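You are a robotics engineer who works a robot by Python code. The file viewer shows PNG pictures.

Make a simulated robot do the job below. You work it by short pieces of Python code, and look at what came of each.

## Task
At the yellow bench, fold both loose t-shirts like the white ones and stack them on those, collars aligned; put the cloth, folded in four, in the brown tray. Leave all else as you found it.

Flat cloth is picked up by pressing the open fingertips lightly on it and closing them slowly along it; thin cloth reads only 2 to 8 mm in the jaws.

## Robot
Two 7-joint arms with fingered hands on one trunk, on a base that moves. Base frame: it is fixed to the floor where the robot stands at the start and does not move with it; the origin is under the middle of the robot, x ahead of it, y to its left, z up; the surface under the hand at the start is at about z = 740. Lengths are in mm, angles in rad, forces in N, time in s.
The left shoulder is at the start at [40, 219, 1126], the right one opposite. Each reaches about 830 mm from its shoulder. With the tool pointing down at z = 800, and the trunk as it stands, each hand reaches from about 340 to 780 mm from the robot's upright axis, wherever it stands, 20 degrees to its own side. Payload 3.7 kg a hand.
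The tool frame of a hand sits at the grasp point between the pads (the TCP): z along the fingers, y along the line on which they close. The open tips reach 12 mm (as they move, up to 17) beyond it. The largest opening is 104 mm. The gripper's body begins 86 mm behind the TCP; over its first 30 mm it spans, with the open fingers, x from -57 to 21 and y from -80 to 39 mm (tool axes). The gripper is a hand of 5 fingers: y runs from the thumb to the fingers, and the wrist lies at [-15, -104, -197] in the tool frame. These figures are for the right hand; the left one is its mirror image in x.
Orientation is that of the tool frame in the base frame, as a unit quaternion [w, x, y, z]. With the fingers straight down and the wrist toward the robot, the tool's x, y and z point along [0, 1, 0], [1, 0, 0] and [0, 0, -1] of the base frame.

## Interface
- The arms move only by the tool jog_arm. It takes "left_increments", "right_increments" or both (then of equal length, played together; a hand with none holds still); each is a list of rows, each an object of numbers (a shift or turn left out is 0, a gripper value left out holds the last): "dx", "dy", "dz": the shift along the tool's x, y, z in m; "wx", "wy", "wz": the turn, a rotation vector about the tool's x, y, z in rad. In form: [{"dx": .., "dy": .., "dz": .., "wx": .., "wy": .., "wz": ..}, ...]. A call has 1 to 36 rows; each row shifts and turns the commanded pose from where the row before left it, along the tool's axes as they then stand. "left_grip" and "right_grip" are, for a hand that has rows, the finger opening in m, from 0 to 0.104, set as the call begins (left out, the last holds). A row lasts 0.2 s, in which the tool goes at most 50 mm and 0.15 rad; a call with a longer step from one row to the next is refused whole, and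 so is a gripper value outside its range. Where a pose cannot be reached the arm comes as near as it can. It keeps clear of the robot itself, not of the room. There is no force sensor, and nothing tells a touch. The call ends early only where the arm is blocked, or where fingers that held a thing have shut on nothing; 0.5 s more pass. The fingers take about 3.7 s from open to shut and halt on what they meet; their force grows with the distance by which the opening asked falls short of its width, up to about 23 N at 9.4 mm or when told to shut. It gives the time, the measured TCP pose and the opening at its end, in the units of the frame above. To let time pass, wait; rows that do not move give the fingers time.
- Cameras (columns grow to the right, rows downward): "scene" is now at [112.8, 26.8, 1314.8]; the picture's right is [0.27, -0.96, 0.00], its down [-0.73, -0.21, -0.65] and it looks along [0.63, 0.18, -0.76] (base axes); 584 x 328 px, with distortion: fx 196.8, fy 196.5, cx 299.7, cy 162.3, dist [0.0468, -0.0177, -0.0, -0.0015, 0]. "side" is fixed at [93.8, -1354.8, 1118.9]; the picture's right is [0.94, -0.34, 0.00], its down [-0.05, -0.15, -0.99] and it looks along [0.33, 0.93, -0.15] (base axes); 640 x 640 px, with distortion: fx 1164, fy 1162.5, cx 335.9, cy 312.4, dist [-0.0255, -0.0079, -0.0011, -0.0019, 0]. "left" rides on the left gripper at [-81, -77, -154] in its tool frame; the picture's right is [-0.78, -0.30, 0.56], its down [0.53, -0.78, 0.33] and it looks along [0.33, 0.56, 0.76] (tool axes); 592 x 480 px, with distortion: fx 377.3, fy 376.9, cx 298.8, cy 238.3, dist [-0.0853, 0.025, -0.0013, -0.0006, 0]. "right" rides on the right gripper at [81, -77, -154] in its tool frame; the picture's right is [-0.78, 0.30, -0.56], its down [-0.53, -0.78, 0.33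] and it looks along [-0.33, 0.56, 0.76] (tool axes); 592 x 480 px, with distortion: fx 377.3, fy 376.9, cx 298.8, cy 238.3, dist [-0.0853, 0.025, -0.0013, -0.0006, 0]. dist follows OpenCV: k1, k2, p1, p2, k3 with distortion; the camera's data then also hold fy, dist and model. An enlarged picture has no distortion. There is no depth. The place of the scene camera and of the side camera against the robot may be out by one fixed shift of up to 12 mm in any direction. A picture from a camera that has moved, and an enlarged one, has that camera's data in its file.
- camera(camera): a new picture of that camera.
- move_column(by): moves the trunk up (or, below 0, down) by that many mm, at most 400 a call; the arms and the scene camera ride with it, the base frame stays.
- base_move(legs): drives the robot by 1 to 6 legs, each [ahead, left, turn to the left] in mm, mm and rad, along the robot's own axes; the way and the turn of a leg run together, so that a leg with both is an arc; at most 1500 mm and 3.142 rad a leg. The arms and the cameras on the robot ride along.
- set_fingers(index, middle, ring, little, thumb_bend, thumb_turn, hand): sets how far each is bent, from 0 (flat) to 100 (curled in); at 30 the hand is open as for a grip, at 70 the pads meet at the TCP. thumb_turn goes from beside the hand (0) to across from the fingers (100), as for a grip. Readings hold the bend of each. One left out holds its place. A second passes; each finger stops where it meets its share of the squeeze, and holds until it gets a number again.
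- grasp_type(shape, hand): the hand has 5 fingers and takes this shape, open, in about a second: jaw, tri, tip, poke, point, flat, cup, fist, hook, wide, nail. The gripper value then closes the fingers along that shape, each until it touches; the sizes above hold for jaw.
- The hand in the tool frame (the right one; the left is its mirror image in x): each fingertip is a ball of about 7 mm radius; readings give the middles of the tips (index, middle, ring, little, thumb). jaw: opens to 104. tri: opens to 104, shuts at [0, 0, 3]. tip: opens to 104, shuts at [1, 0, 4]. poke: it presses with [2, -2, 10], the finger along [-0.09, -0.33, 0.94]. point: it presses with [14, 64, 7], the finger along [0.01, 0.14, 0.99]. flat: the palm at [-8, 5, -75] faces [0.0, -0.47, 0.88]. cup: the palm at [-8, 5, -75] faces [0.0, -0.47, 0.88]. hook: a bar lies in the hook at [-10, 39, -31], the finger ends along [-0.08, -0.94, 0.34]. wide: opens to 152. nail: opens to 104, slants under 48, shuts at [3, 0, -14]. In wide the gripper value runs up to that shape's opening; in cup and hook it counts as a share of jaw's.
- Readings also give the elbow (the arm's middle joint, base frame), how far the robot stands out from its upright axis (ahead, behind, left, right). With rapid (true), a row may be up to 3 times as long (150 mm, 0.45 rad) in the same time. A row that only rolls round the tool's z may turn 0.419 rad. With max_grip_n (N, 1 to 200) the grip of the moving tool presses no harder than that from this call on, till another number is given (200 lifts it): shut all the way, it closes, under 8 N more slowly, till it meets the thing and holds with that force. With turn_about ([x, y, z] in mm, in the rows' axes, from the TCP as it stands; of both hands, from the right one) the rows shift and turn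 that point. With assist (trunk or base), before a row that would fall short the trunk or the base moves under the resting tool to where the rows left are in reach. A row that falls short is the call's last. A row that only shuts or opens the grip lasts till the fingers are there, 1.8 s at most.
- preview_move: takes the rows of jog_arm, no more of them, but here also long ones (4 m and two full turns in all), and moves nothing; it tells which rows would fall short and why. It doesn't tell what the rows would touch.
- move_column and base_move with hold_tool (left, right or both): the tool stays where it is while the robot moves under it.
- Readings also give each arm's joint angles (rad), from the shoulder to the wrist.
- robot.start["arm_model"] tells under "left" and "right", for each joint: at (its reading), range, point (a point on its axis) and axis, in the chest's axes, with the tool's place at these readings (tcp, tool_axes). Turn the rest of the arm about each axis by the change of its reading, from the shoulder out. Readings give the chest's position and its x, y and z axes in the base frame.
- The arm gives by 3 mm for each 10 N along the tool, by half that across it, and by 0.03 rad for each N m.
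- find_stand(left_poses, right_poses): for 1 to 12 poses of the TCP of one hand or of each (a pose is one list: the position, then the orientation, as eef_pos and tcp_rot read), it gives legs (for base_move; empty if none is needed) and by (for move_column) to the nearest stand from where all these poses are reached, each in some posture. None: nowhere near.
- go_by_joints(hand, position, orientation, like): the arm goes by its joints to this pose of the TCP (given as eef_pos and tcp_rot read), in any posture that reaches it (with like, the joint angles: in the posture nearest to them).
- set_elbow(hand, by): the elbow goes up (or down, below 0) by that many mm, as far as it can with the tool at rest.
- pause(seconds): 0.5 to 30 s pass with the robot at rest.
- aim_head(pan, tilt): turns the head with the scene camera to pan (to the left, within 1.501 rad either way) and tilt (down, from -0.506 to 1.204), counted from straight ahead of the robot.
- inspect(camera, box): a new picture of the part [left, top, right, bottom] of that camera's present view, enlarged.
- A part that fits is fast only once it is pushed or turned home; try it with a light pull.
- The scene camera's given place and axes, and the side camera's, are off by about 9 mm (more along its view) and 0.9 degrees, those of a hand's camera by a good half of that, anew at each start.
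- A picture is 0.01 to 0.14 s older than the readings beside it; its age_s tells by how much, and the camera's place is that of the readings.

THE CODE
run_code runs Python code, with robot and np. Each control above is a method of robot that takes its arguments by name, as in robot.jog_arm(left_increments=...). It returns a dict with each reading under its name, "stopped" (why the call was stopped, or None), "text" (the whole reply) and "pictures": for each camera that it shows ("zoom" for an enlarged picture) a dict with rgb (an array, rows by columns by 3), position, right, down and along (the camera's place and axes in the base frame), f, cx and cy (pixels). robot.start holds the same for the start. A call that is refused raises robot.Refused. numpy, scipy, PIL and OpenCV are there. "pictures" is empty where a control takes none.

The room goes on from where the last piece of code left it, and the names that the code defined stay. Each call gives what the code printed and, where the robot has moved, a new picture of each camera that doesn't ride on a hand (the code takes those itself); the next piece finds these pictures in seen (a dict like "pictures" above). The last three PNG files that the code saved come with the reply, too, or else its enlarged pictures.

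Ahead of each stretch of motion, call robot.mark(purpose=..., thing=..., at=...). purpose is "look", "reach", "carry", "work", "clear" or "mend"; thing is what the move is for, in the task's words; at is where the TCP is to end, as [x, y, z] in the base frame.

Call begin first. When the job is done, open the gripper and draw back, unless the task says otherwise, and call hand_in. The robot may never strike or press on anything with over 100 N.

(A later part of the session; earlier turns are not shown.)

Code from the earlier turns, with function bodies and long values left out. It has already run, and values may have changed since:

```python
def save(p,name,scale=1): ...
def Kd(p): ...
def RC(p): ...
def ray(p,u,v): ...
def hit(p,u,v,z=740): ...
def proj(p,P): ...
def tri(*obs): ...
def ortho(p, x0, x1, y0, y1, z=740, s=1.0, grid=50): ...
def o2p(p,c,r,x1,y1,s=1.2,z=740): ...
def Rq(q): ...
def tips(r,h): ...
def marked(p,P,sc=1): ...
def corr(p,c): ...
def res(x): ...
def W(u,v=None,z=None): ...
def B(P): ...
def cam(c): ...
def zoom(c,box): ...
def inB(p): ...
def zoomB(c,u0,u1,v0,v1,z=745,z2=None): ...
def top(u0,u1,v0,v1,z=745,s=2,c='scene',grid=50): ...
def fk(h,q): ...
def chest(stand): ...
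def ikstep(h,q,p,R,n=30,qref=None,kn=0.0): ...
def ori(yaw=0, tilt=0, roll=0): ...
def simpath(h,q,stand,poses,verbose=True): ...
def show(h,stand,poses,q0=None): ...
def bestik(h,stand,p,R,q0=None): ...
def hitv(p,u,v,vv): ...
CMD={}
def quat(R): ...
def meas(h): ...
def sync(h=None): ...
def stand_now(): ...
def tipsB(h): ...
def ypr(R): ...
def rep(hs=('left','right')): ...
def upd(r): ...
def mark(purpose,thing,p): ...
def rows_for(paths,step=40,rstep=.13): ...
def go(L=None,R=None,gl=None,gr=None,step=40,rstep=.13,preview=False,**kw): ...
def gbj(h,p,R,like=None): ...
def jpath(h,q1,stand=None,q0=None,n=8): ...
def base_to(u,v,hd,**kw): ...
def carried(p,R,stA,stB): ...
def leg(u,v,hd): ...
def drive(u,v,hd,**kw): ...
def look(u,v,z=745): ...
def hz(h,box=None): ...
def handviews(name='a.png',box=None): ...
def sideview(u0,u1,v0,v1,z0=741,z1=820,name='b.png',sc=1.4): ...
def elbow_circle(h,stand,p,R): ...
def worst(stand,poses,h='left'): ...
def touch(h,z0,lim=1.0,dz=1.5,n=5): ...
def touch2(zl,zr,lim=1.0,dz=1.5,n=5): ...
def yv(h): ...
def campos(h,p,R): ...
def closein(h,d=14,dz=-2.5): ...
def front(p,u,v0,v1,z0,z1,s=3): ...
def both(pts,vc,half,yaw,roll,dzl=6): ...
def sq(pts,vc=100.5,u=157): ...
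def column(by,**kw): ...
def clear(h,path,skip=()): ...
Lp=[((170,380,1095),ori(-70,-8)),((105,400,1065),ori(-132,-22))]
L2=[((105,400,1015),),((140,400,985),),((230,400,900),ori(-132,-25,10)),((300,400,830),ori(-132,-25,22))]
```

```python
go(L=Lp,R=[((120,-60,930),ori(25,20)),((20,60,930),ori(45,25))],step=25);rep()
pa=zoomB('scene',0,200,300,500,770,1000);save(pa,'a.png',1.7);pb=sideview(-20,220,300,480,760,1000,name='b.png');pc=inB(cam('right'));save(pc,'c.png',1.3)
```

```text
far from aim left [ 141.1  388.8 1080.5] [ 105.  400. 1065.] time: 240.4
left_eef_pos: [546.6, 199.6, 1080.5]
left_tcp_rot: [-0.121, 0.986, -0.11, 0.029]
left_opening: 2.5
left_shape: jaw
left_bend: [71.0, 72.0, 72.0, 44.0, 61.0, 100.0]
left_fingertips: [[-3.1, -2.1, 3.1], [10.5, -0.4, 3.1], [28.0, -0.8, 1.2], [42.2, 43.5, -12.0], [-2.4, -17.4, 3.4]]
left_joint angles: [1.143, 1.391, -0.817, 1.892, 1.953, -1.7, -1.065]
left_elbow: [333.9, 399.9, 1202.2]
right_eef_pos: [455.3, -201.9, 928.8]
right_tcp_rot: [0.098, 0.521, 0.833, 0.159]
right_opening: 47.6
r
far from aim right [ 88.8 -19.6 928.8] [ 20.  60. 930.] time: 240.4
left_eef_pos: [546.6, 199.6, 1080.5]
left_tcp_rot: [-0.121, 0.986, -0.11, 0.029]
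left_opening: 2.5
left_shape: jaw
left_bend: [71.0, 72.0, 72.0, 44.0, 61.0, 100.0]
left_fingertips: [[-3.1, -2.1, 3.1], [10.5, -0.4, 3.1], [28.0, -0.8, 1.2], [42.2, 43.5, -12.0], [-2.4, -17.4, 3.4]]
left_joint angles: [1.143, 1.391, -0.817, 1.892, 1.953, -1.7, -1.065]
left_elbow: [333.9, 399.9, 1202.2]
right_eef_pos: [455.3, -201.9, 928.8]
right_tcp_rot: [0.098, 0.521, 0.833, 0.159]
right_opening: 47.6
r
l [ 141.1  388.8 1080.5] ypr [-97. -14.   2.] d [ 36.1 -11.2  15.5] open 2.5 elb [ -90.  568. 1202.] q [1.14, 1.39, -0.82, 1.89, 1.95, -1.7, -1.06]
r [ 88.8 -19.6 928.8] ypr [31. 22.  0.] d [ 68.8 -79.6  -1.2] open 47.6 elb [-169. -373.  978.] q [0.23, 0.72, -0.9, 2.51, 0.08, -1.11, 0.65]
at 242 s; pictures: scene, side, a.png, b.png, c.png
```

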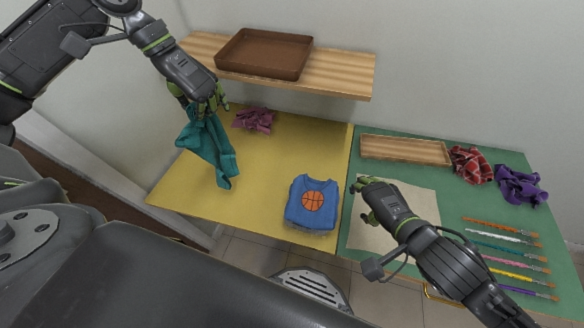

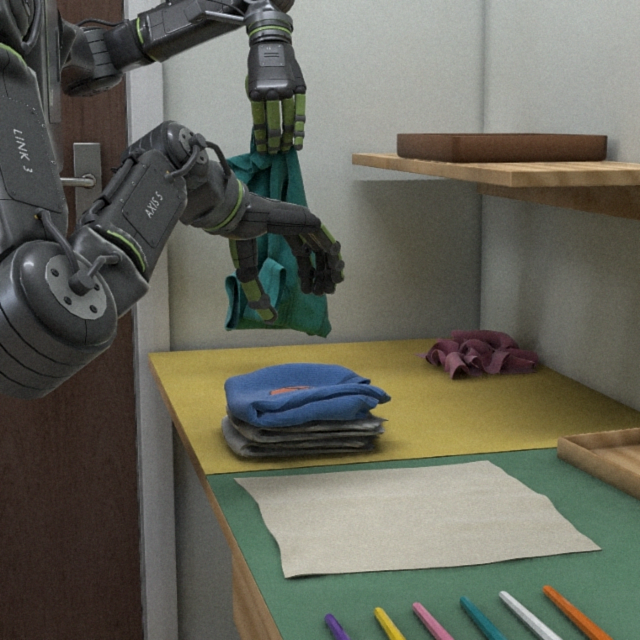

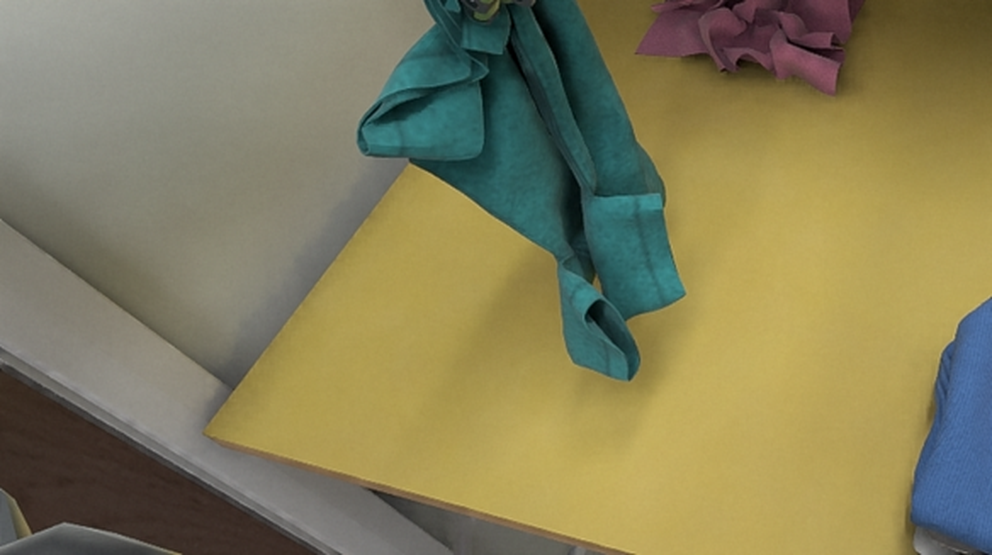

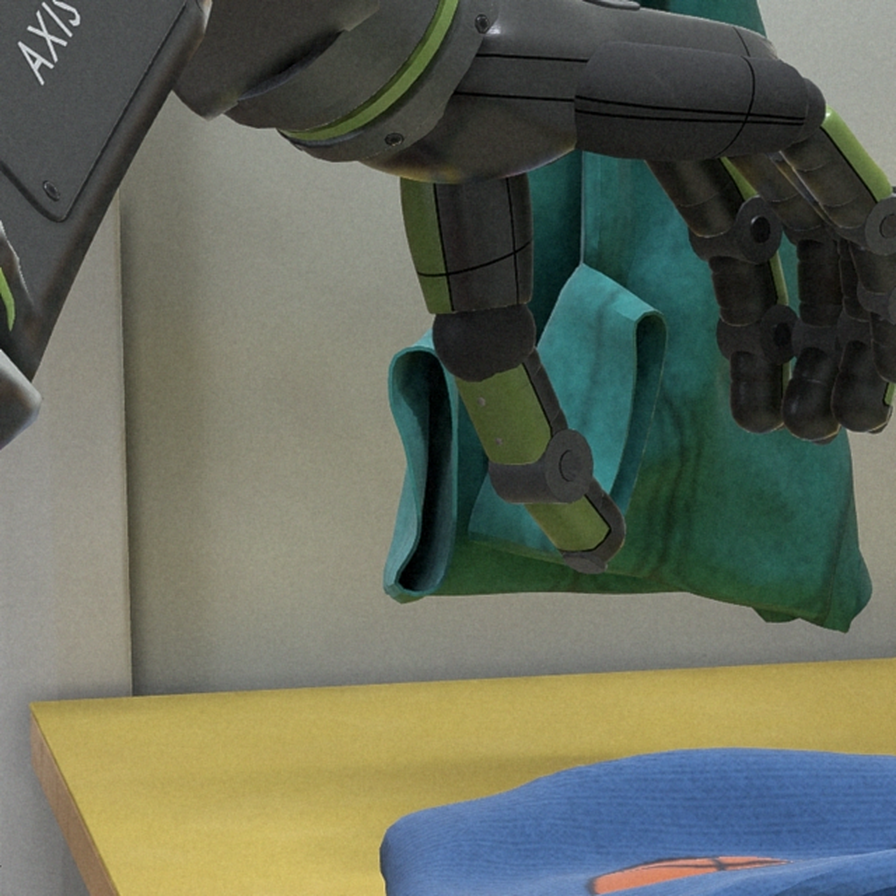

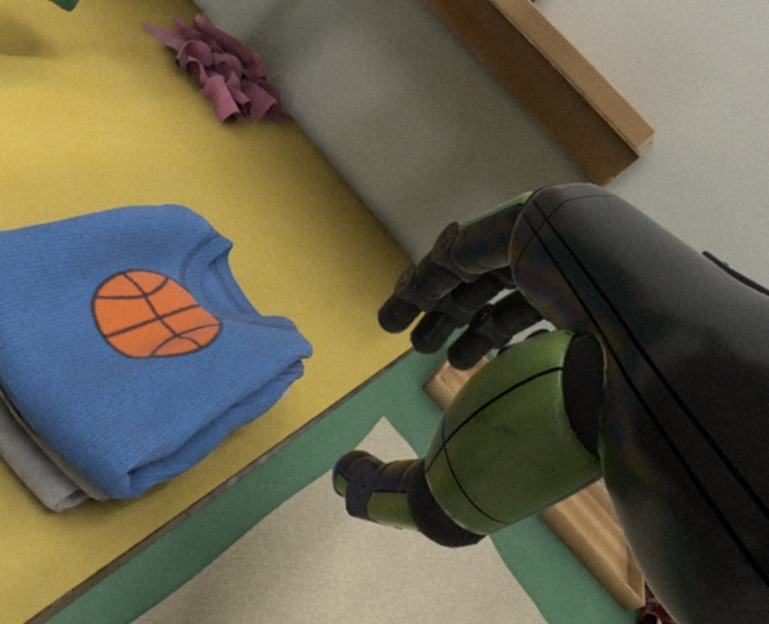

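```python
sync()
Lp=[((85,405,1060),ori(-135,-22)),((80,405,1020),),((120,405,990),),((220,405,905),ori(-135,-25,10)),((298,405,832),ori(-135,-25,22))]
clear('left',Lp);go(L=Lp,preview=True)
go(L=Lp[:2],step=[20,14]);rep(['left'])
save(zoomB('scene',0,200,300,500,745,950),'c.png',1.5)
go(L=Lp[2:],step=18);rep(['left'])
save(top(-20,400,190,660,750,2),'a.png');sideview(-20,330,300,500,741,900,name='b.png')
```

```text
left clearance (24, 'shelf', 4)
17 rows: every row is in reach
l [  79.7  405.1 1019.4] ypr [-135.  -22.    0.] d [-0.3  0.1 -0.6] open 2.5 elb [-132.  579. 1216.] q [0.98, 1.54, -0.88, 2.15, 1.87, -1.68, -1.64]
l [298.8 404.  832.1] ypr [-135.  -25.   22.] d [ 0.8 -1.   0.1] open 2.5 elb [ -26.  518. 1109.] q [0.85, 1.04, -1.03, 1.3, 1.66, -1.17, -2.24]
at 249 s; pictures: scene, side, c.png, a.png, b.png
```

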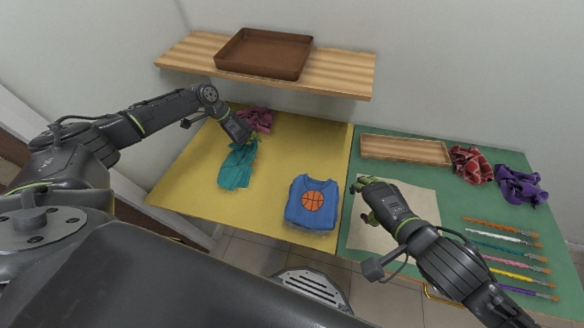

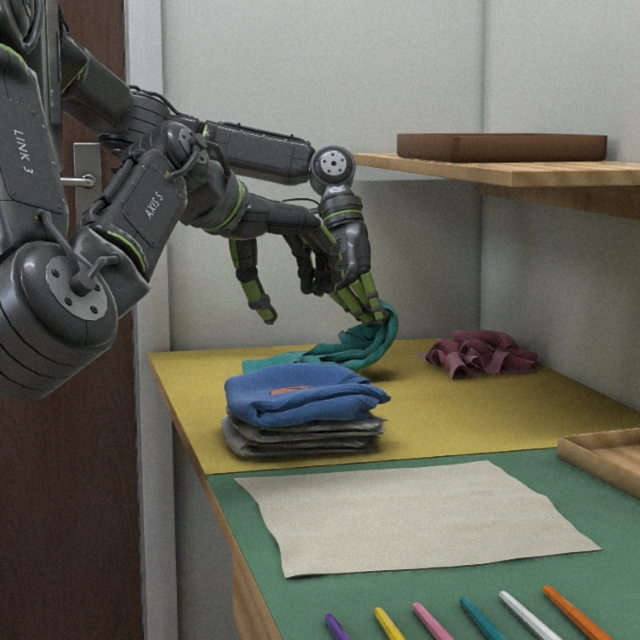

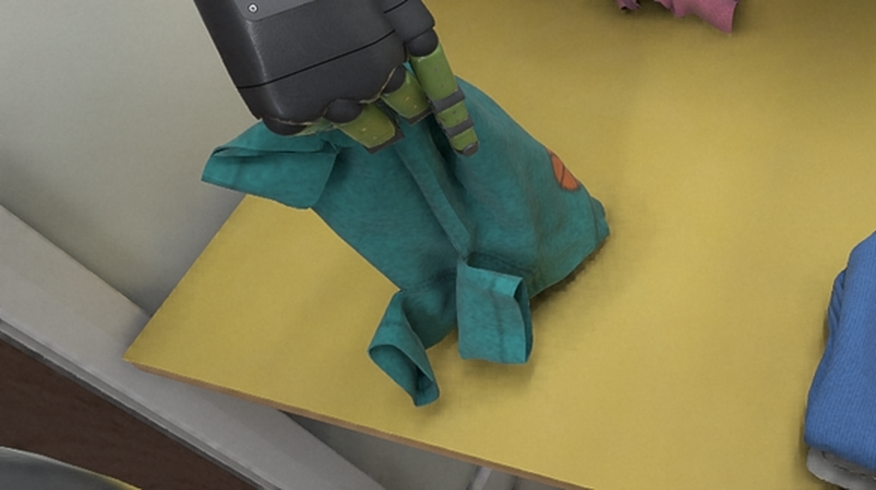

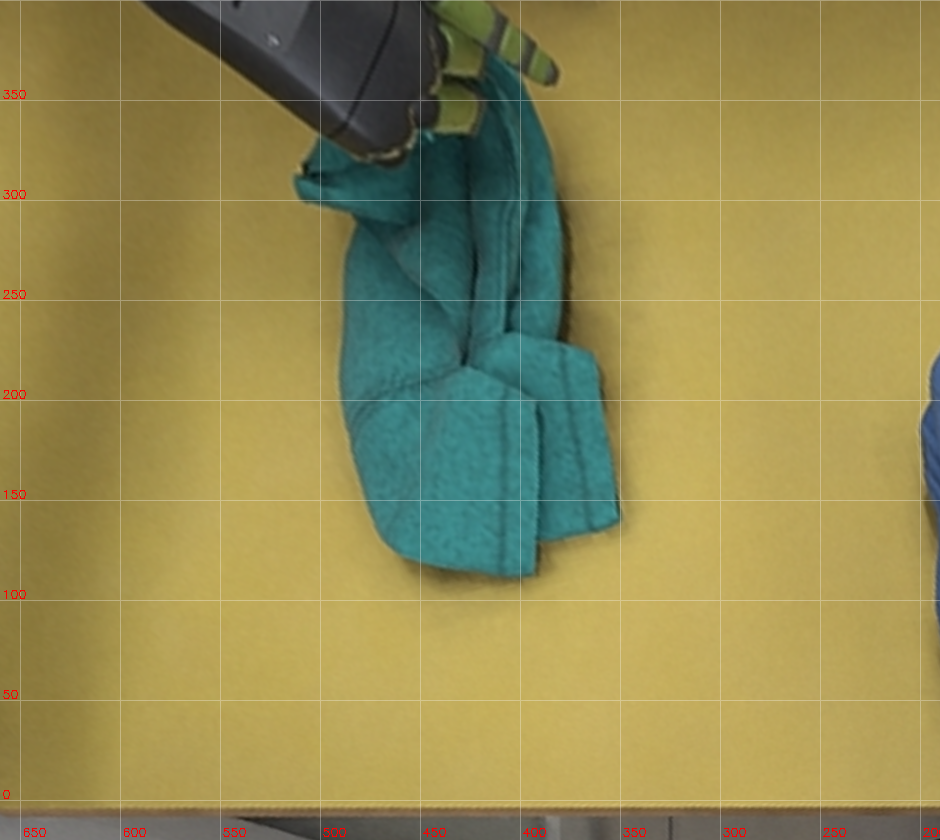

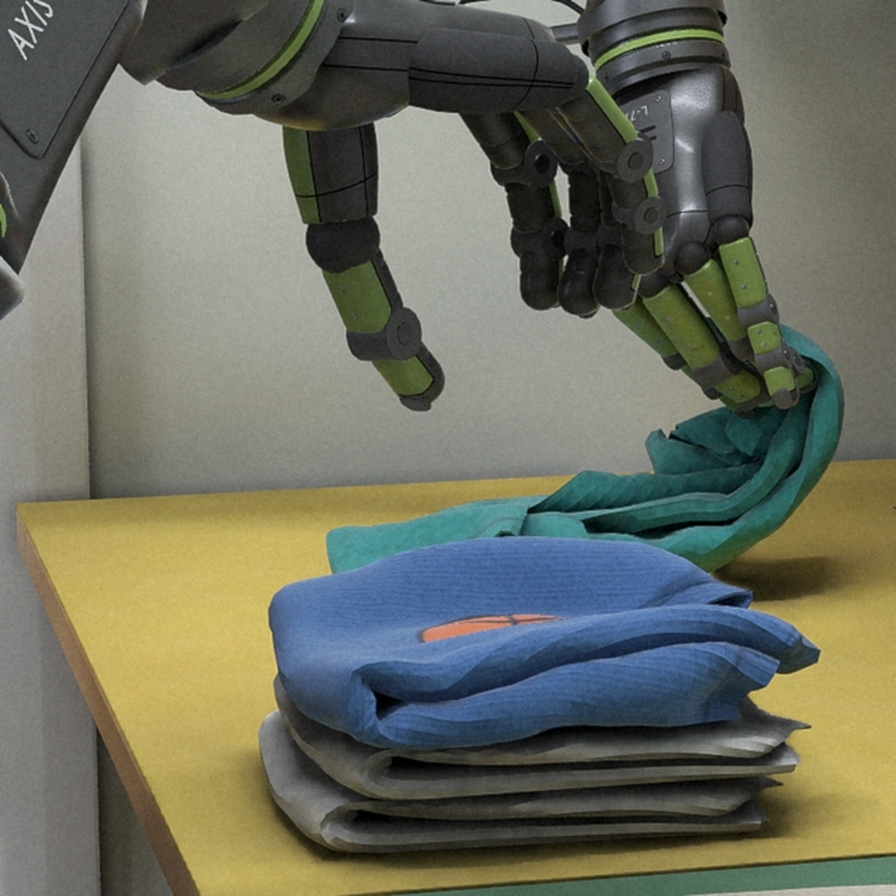

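```python
Lp=[((325,405,785),ori(-130,-20,25))]
clear('left',Lp);go(L=Lp,step=14)
mark('clear','teal t-shirt',(230,520,900))
go(L=[(CMD['left'][0],)]*8,gl=50,step=3)
Lp=[((300,425,850),ori(-120,-15,20)),((215,500,900),ori(-60,0,0))];clear('left',Lp);print(worst(stand_now(),Lp))
go(L=Lp,step=25);rep(['left'])
pa=zoomB('scene',100,400,330,540,745,790);save(pa,'a.png',1.7);pb=sideview(200,420,350,520,741,820,name='b.png');pc=inB(cam('left'));save(pc,'c.png',1.4)
```

```text
left clearance (16, 'shelf', 0)
left clearance (6, 'shelf', 0)
[(519, 537), (571, 505)]
l [215.7 500.6 900.3] ypr [-60.   0.   0.] d [0.7 0.6 0.3] open 49.5 elb [-108.  570. 1172.] q [0.67, 1.4, -0.9, 1.34, 2.14, -1.07, -1.31]
at 257 s; pictures: scene, side, a.png, b.png, c.png
```

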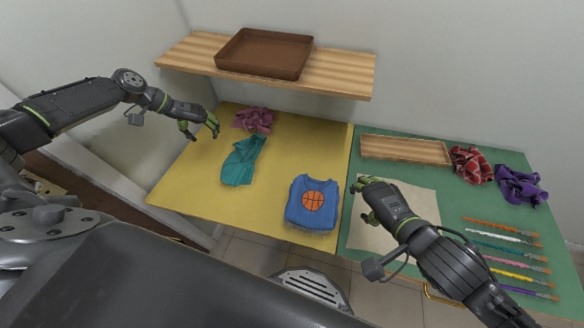

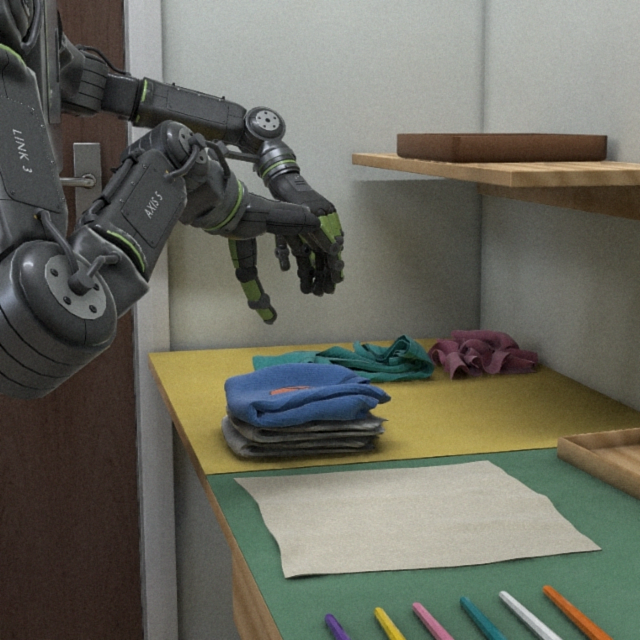

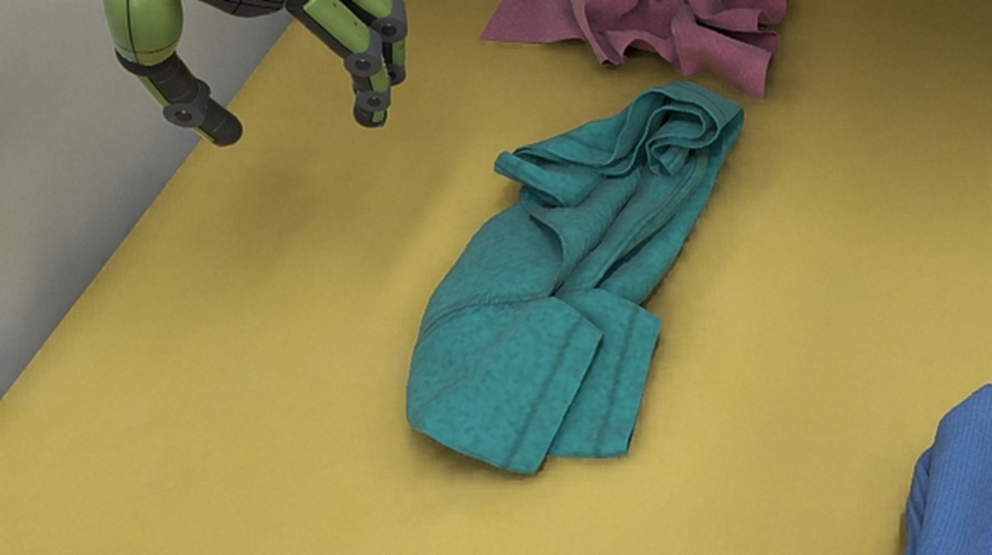

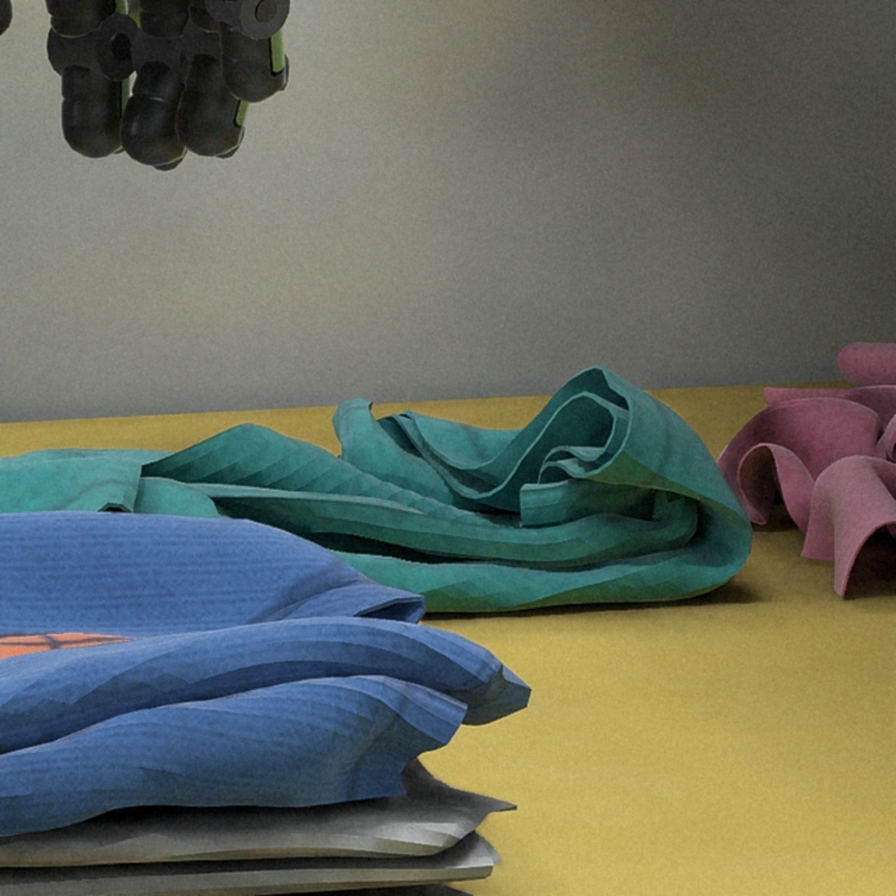

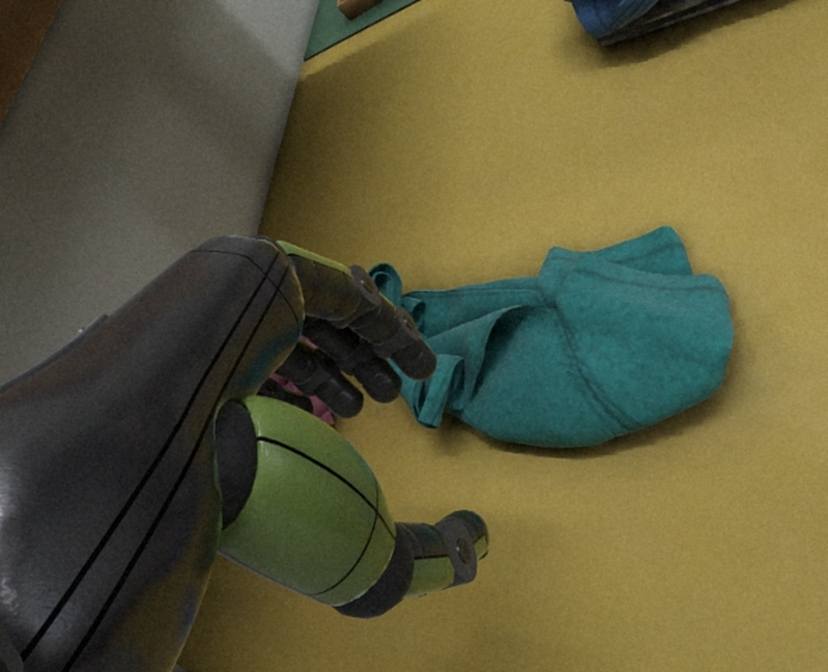

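```python
pa=zoomB('scene',265,375,385,485,760,790);save(pa,'a.png',1.8)
pb=zoomB('side',255,375,400,480,750,810);save(pb,'b.png',1.5)
```

```text
at 257 s; pictures: a.png, b.png
```

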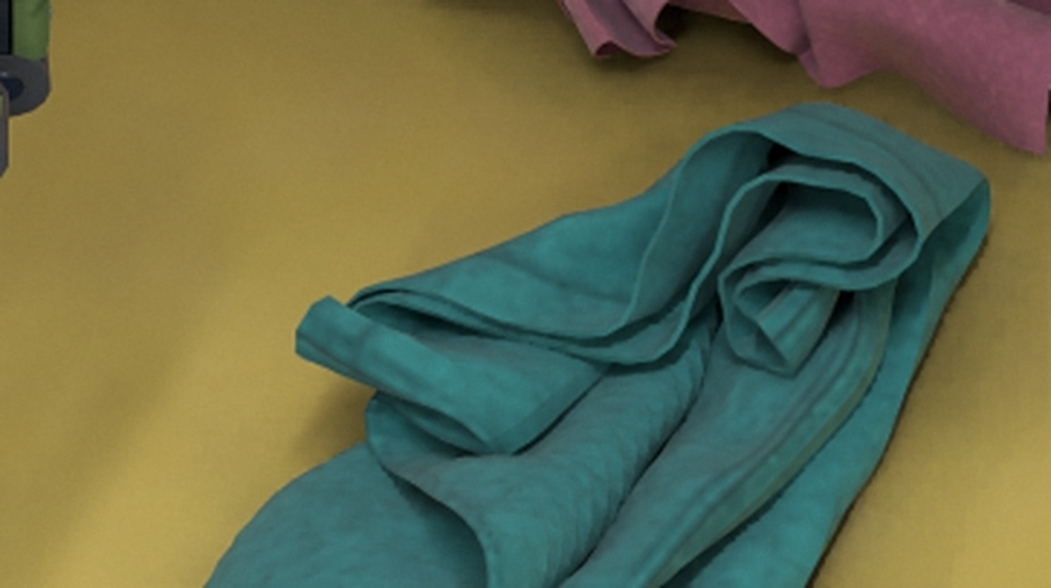

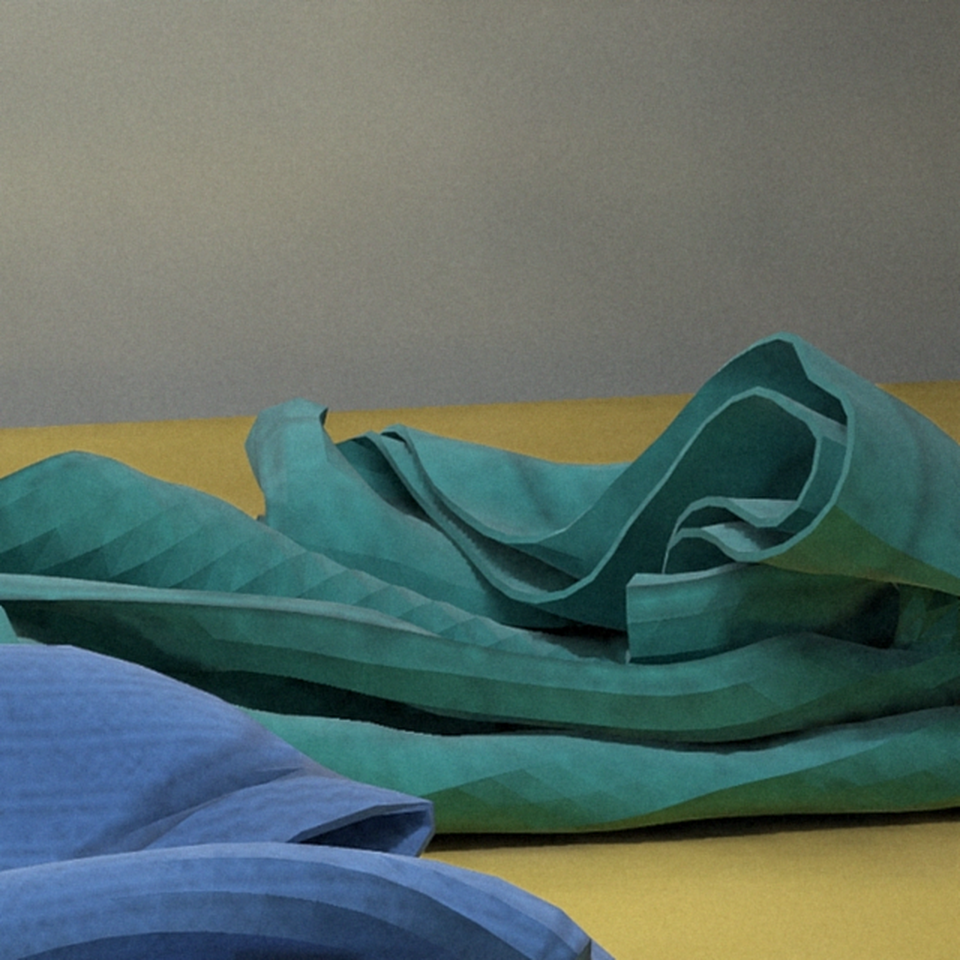

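```python
for n,a,b in[('B top',(760,318),(632,578)),('B bot',(790,372),(628,660)),('A',(312,322),(285,418)),('A root',(505,452),(440,610)),('loop valley',(620,360),(550,598)),('arch',(740,128),(785,335)),('small arch',(745,262),(715,500))]:
    X,e=tri((pa,a[0]/1.8,a[1]/1.8),(pb,b[0]/1.5,b[1]/1.5));print(n,X,round(e[0],1))
save(ortho(pa,230,400,360,520,768,5,25),'a.png')
```

```text
B top [323.1 389.8 775.2] 0.6
B bot [320.2 383.9 764.5] 0.2
A [294.5 472.9 783.3] 0.4
A root [300.7 437.1 757.5] 8.5
loop valley [317.  419.2 765. ] 2.7
arch [346.4 396.8 806.8] 0.5
small arch [334.1 394.9 783.1] 2.4
at 257 s; pictures: a.png
```

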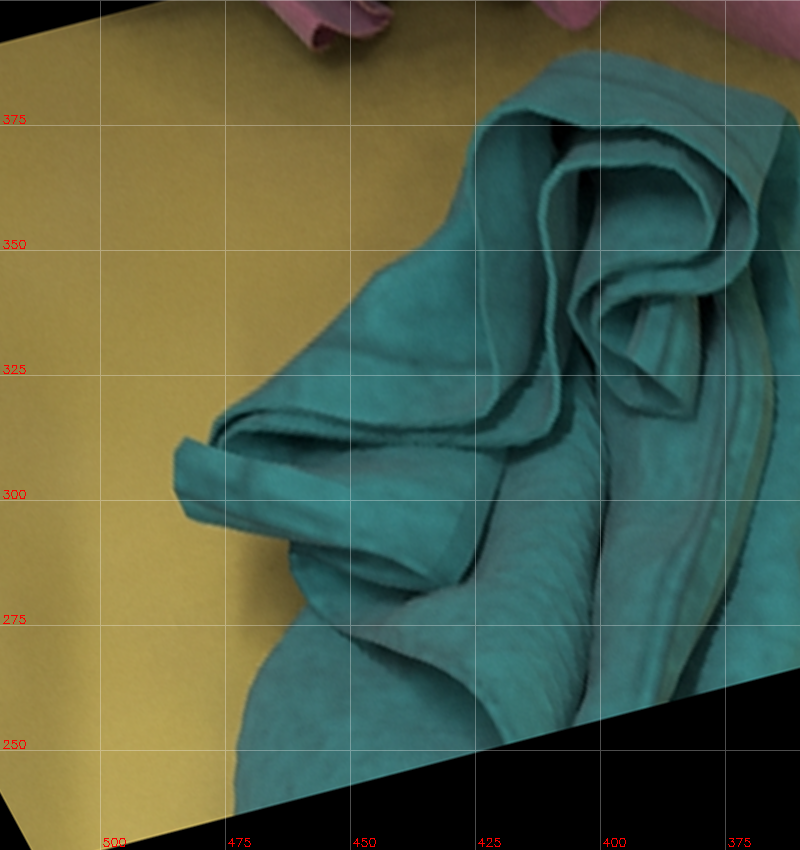

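```python
import inspect as _i
rep()
print(stand_now())
p=cam('scene'); save(p,'s.png',2)
```

```text
l [215.7 500.6 900.3] ypr [-60.   0.   0.] d [0.7 0.6 0.3] open 49.5 elb [-108.  570. 1172.] q [0.67, 1.4, -0.9, 1.34, 2.14, -1.07, -1.31]
r [ 88.6 -19.5 929. ] ypr [31. 22.  0.] d [-0.2  0.1  0.2] open 47.6 elb [-168. -373.  978.] q [0.23, 0.72, -0.9, 2.51, 0.09, -1.11, 0.65]
(np.float64(-241.80744236929388), np.float64(52.076491307207824), np.float64(-4.630906263328449), np.float64(1217.3))
at 257 s; pictures: s.png
```

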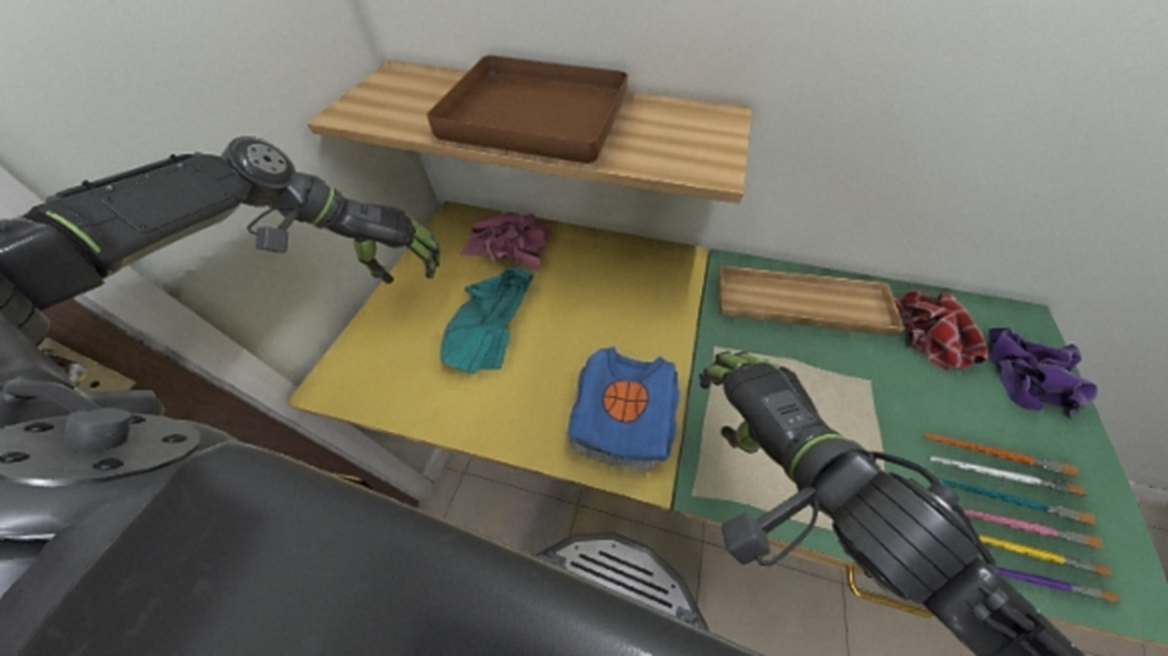

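```python
ps=zoomB('scene',90,400,330,520,745,810); save(ps,'a.png',1.6)
pl=inB(cam('left')); save(pl,'b.png',1.8)
plz=zoomB('left',260,400,350,500,745,810); save(plz,'c.png',1.8)
print(ps['rgb'].shape, plz['rgb'].shape)
```

```text
(327, 584, 3) (483, 592, 3)
at 257 s; pictures: a.png, b.png, c.png
```

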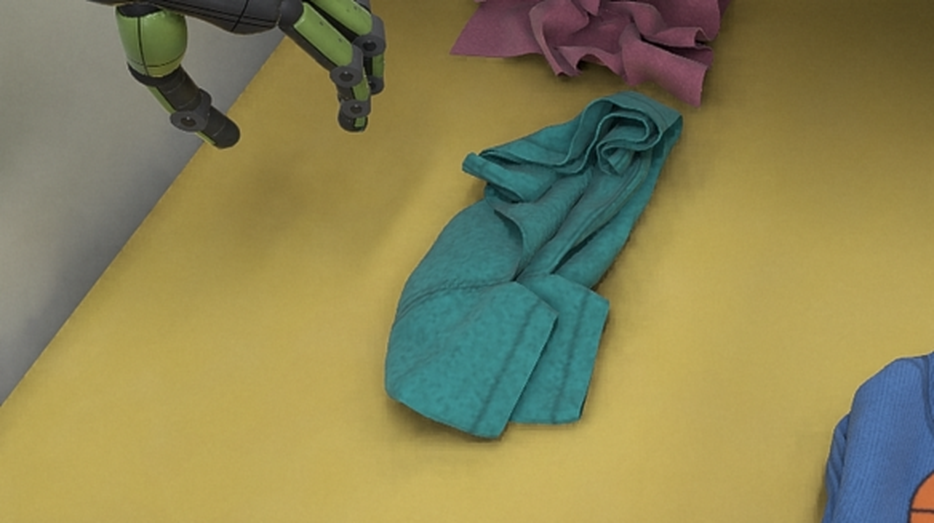

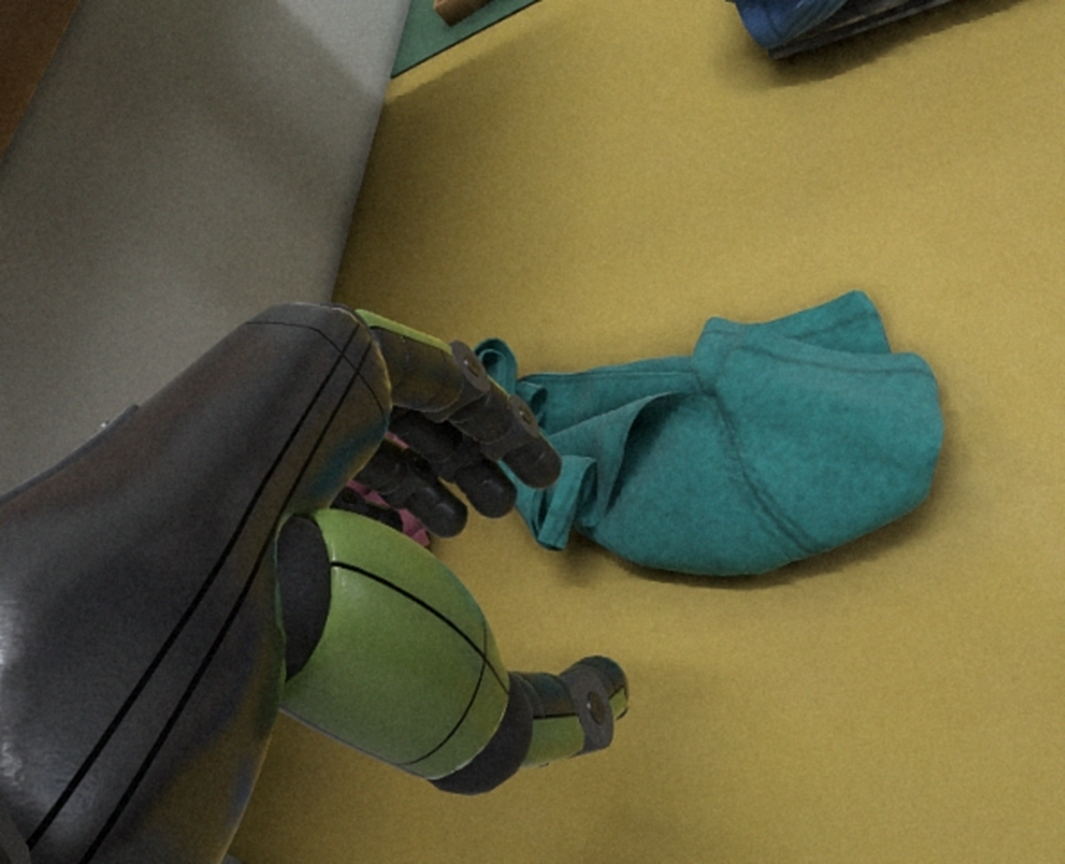

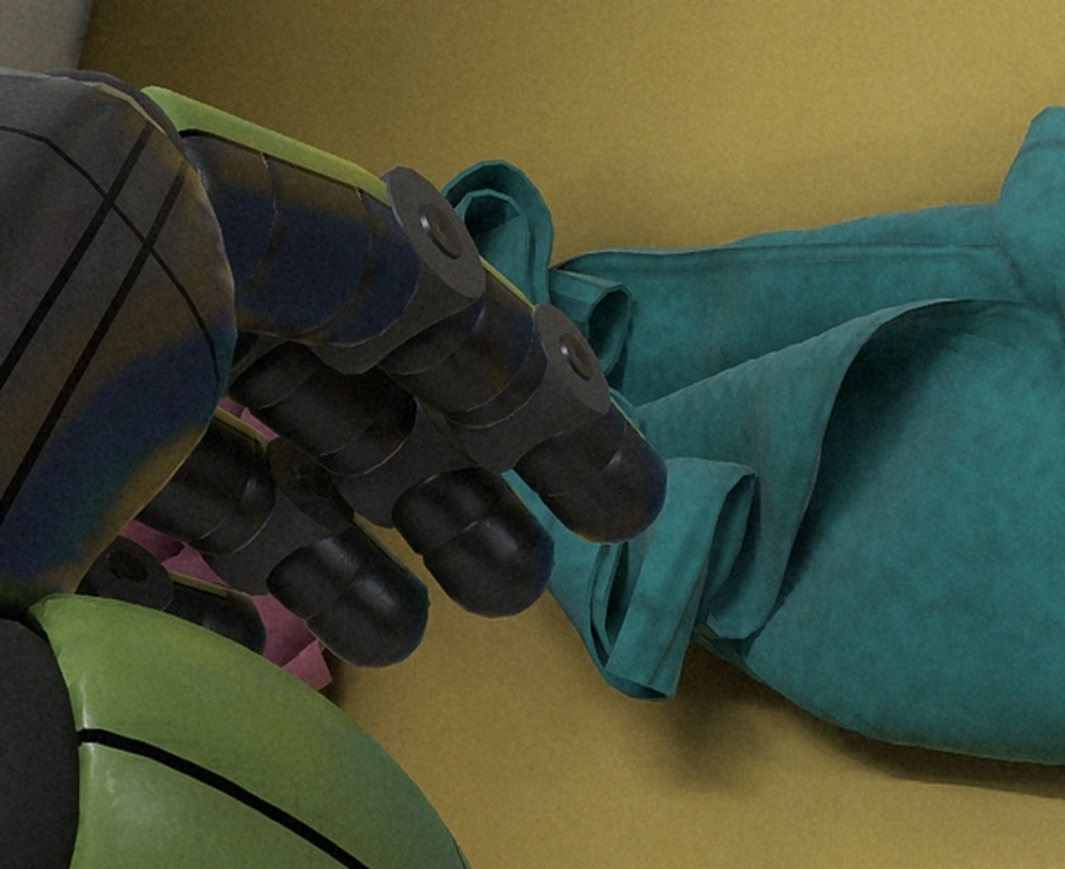

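```python
ps=zoomB('scene',275,385,355,490,750,810); save(ps,'a.png',2)
print(ps['rgb'].shape)
pv=sideview(240,420,350,490,741,830,name='b.png')
import textwrap
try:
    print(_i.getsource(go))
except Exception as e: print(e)
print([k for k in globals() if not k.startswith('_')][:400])
```

```text
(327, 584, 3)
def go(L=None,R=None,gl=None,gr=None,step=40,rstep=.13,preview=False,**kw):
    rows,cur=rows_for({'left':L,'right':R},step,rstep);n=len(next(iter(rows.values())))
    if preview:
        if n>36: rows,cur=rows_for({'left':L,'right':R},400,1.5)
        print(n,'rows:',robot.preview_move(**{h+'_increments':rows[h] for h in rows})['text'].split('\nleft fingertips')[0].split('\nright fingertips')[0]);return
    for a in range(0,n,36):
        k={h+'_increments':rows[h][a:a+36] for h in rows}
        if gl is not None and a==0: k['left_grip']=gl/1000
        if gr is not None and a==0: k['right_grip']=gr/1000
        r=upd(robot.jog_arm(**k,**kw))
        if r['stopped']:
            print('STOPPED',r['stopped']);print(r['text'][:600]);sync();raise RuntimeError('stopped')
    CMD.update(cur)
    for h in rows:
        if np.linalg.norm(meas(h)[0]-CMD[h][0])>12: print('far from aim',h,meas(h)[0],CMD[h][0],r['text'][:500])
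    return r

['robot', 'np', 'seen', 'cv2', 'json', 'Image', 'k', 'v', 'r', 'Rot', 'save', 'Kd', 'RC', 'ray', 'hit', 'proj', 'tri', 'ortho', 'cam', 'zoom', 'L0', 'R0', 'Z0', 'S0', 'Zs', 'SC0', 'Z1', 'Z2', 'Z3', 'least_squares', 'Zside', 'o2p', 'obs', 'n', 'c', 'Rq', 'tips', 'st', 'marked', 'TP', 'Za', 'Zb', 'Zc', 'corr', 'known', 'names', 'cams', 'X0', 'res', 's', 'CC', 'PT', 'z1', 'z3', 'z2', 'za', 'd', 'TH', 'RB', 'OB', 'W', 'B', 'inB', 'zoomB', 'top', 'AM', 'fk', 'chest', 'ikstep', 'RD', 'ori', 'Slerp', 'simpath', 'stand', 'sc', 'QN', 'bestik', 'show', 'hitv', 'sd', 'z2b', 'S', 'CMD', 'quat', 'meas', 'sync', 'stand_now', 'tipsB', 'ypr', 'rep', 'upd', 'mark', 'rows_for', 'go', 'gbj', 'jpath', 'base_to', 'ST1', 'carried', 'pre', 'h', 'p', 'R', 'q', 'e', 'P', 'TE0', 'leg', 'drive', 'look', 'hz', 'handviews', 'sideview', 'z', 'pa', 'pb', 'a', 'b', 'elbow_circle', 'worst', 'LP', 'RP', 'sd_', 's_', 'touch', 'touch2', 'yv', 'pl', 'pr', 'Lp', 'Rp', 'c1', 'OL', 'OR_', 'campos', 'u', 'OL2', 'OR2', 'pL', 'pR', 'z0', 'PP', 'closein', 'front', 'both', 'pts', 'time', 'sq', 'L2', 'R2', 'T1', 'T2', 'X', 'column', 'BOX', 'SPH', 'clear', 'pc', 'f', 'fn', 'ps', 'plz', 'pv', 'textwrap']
at 257 s; pictures: a.png, b.png
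```

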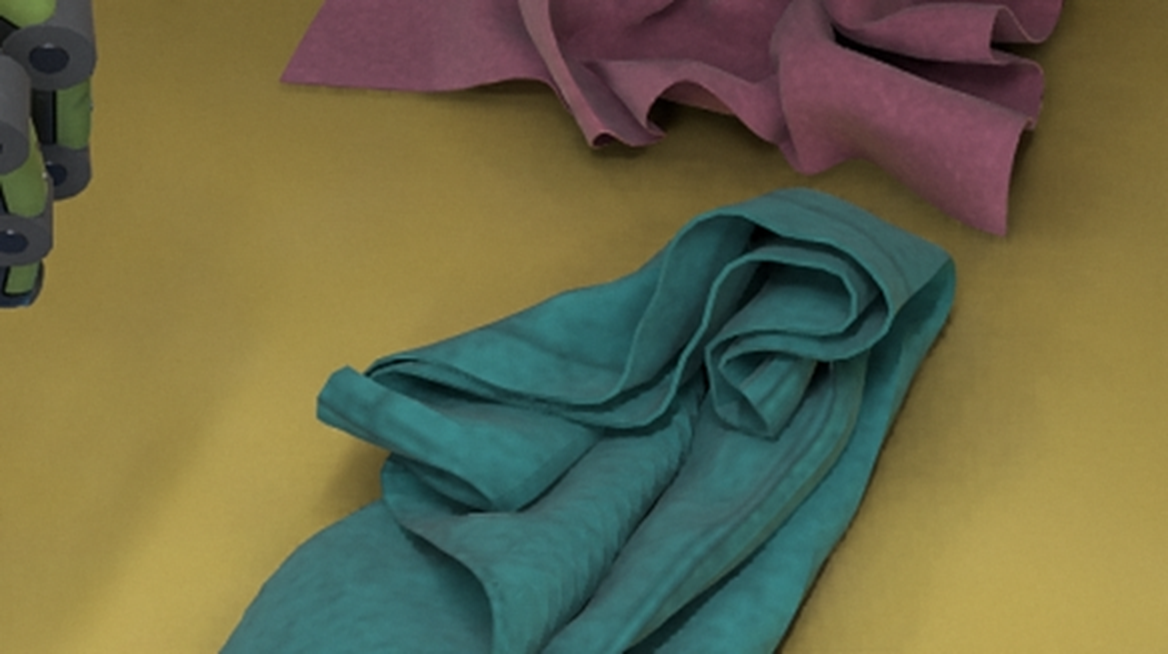

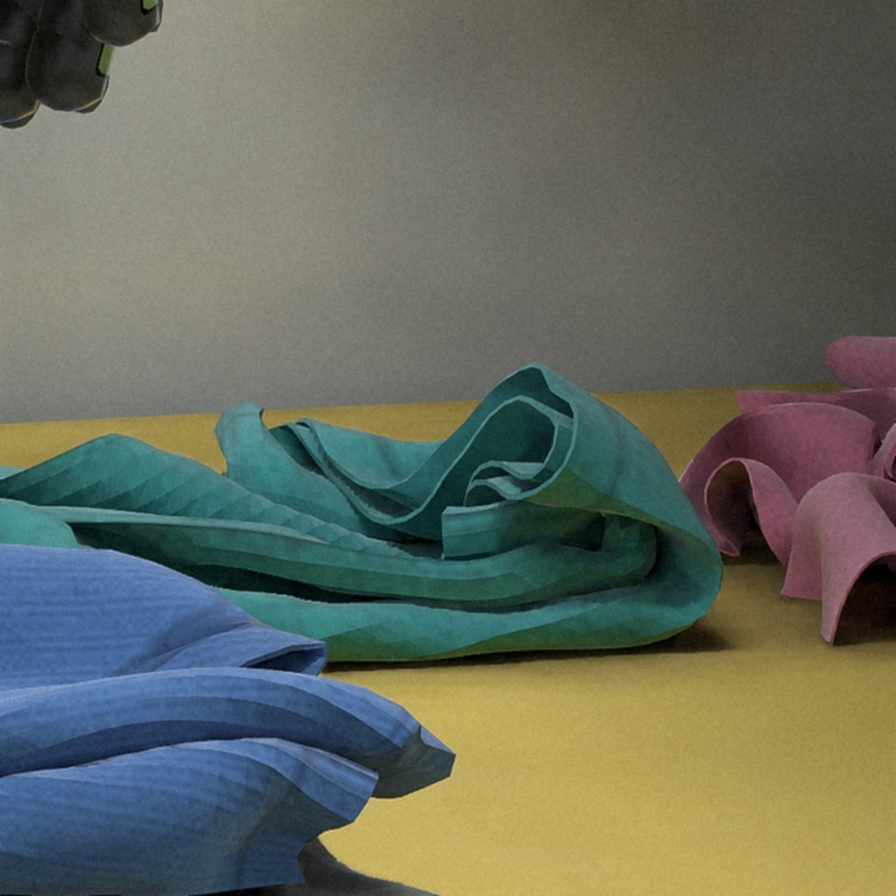

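```python
pa=zoomB('scene',275,315,425,480,755,790); save(pa,'a.png',1.8)
pb=zoomB('left',270,315,425,480,755,790); save(pb,'b.png',1.6)
pc=sideview(260,330,425,480,750,800,name='c.png')
print(pa['rgb'].shape,pb['rgb'].shape,pc['rgb'].shape)
```

```text
(327, 584, 3) (483, 592, 3) (640, 640, 3)
at 257 s; pictures: a.png, b.png, c.png
```

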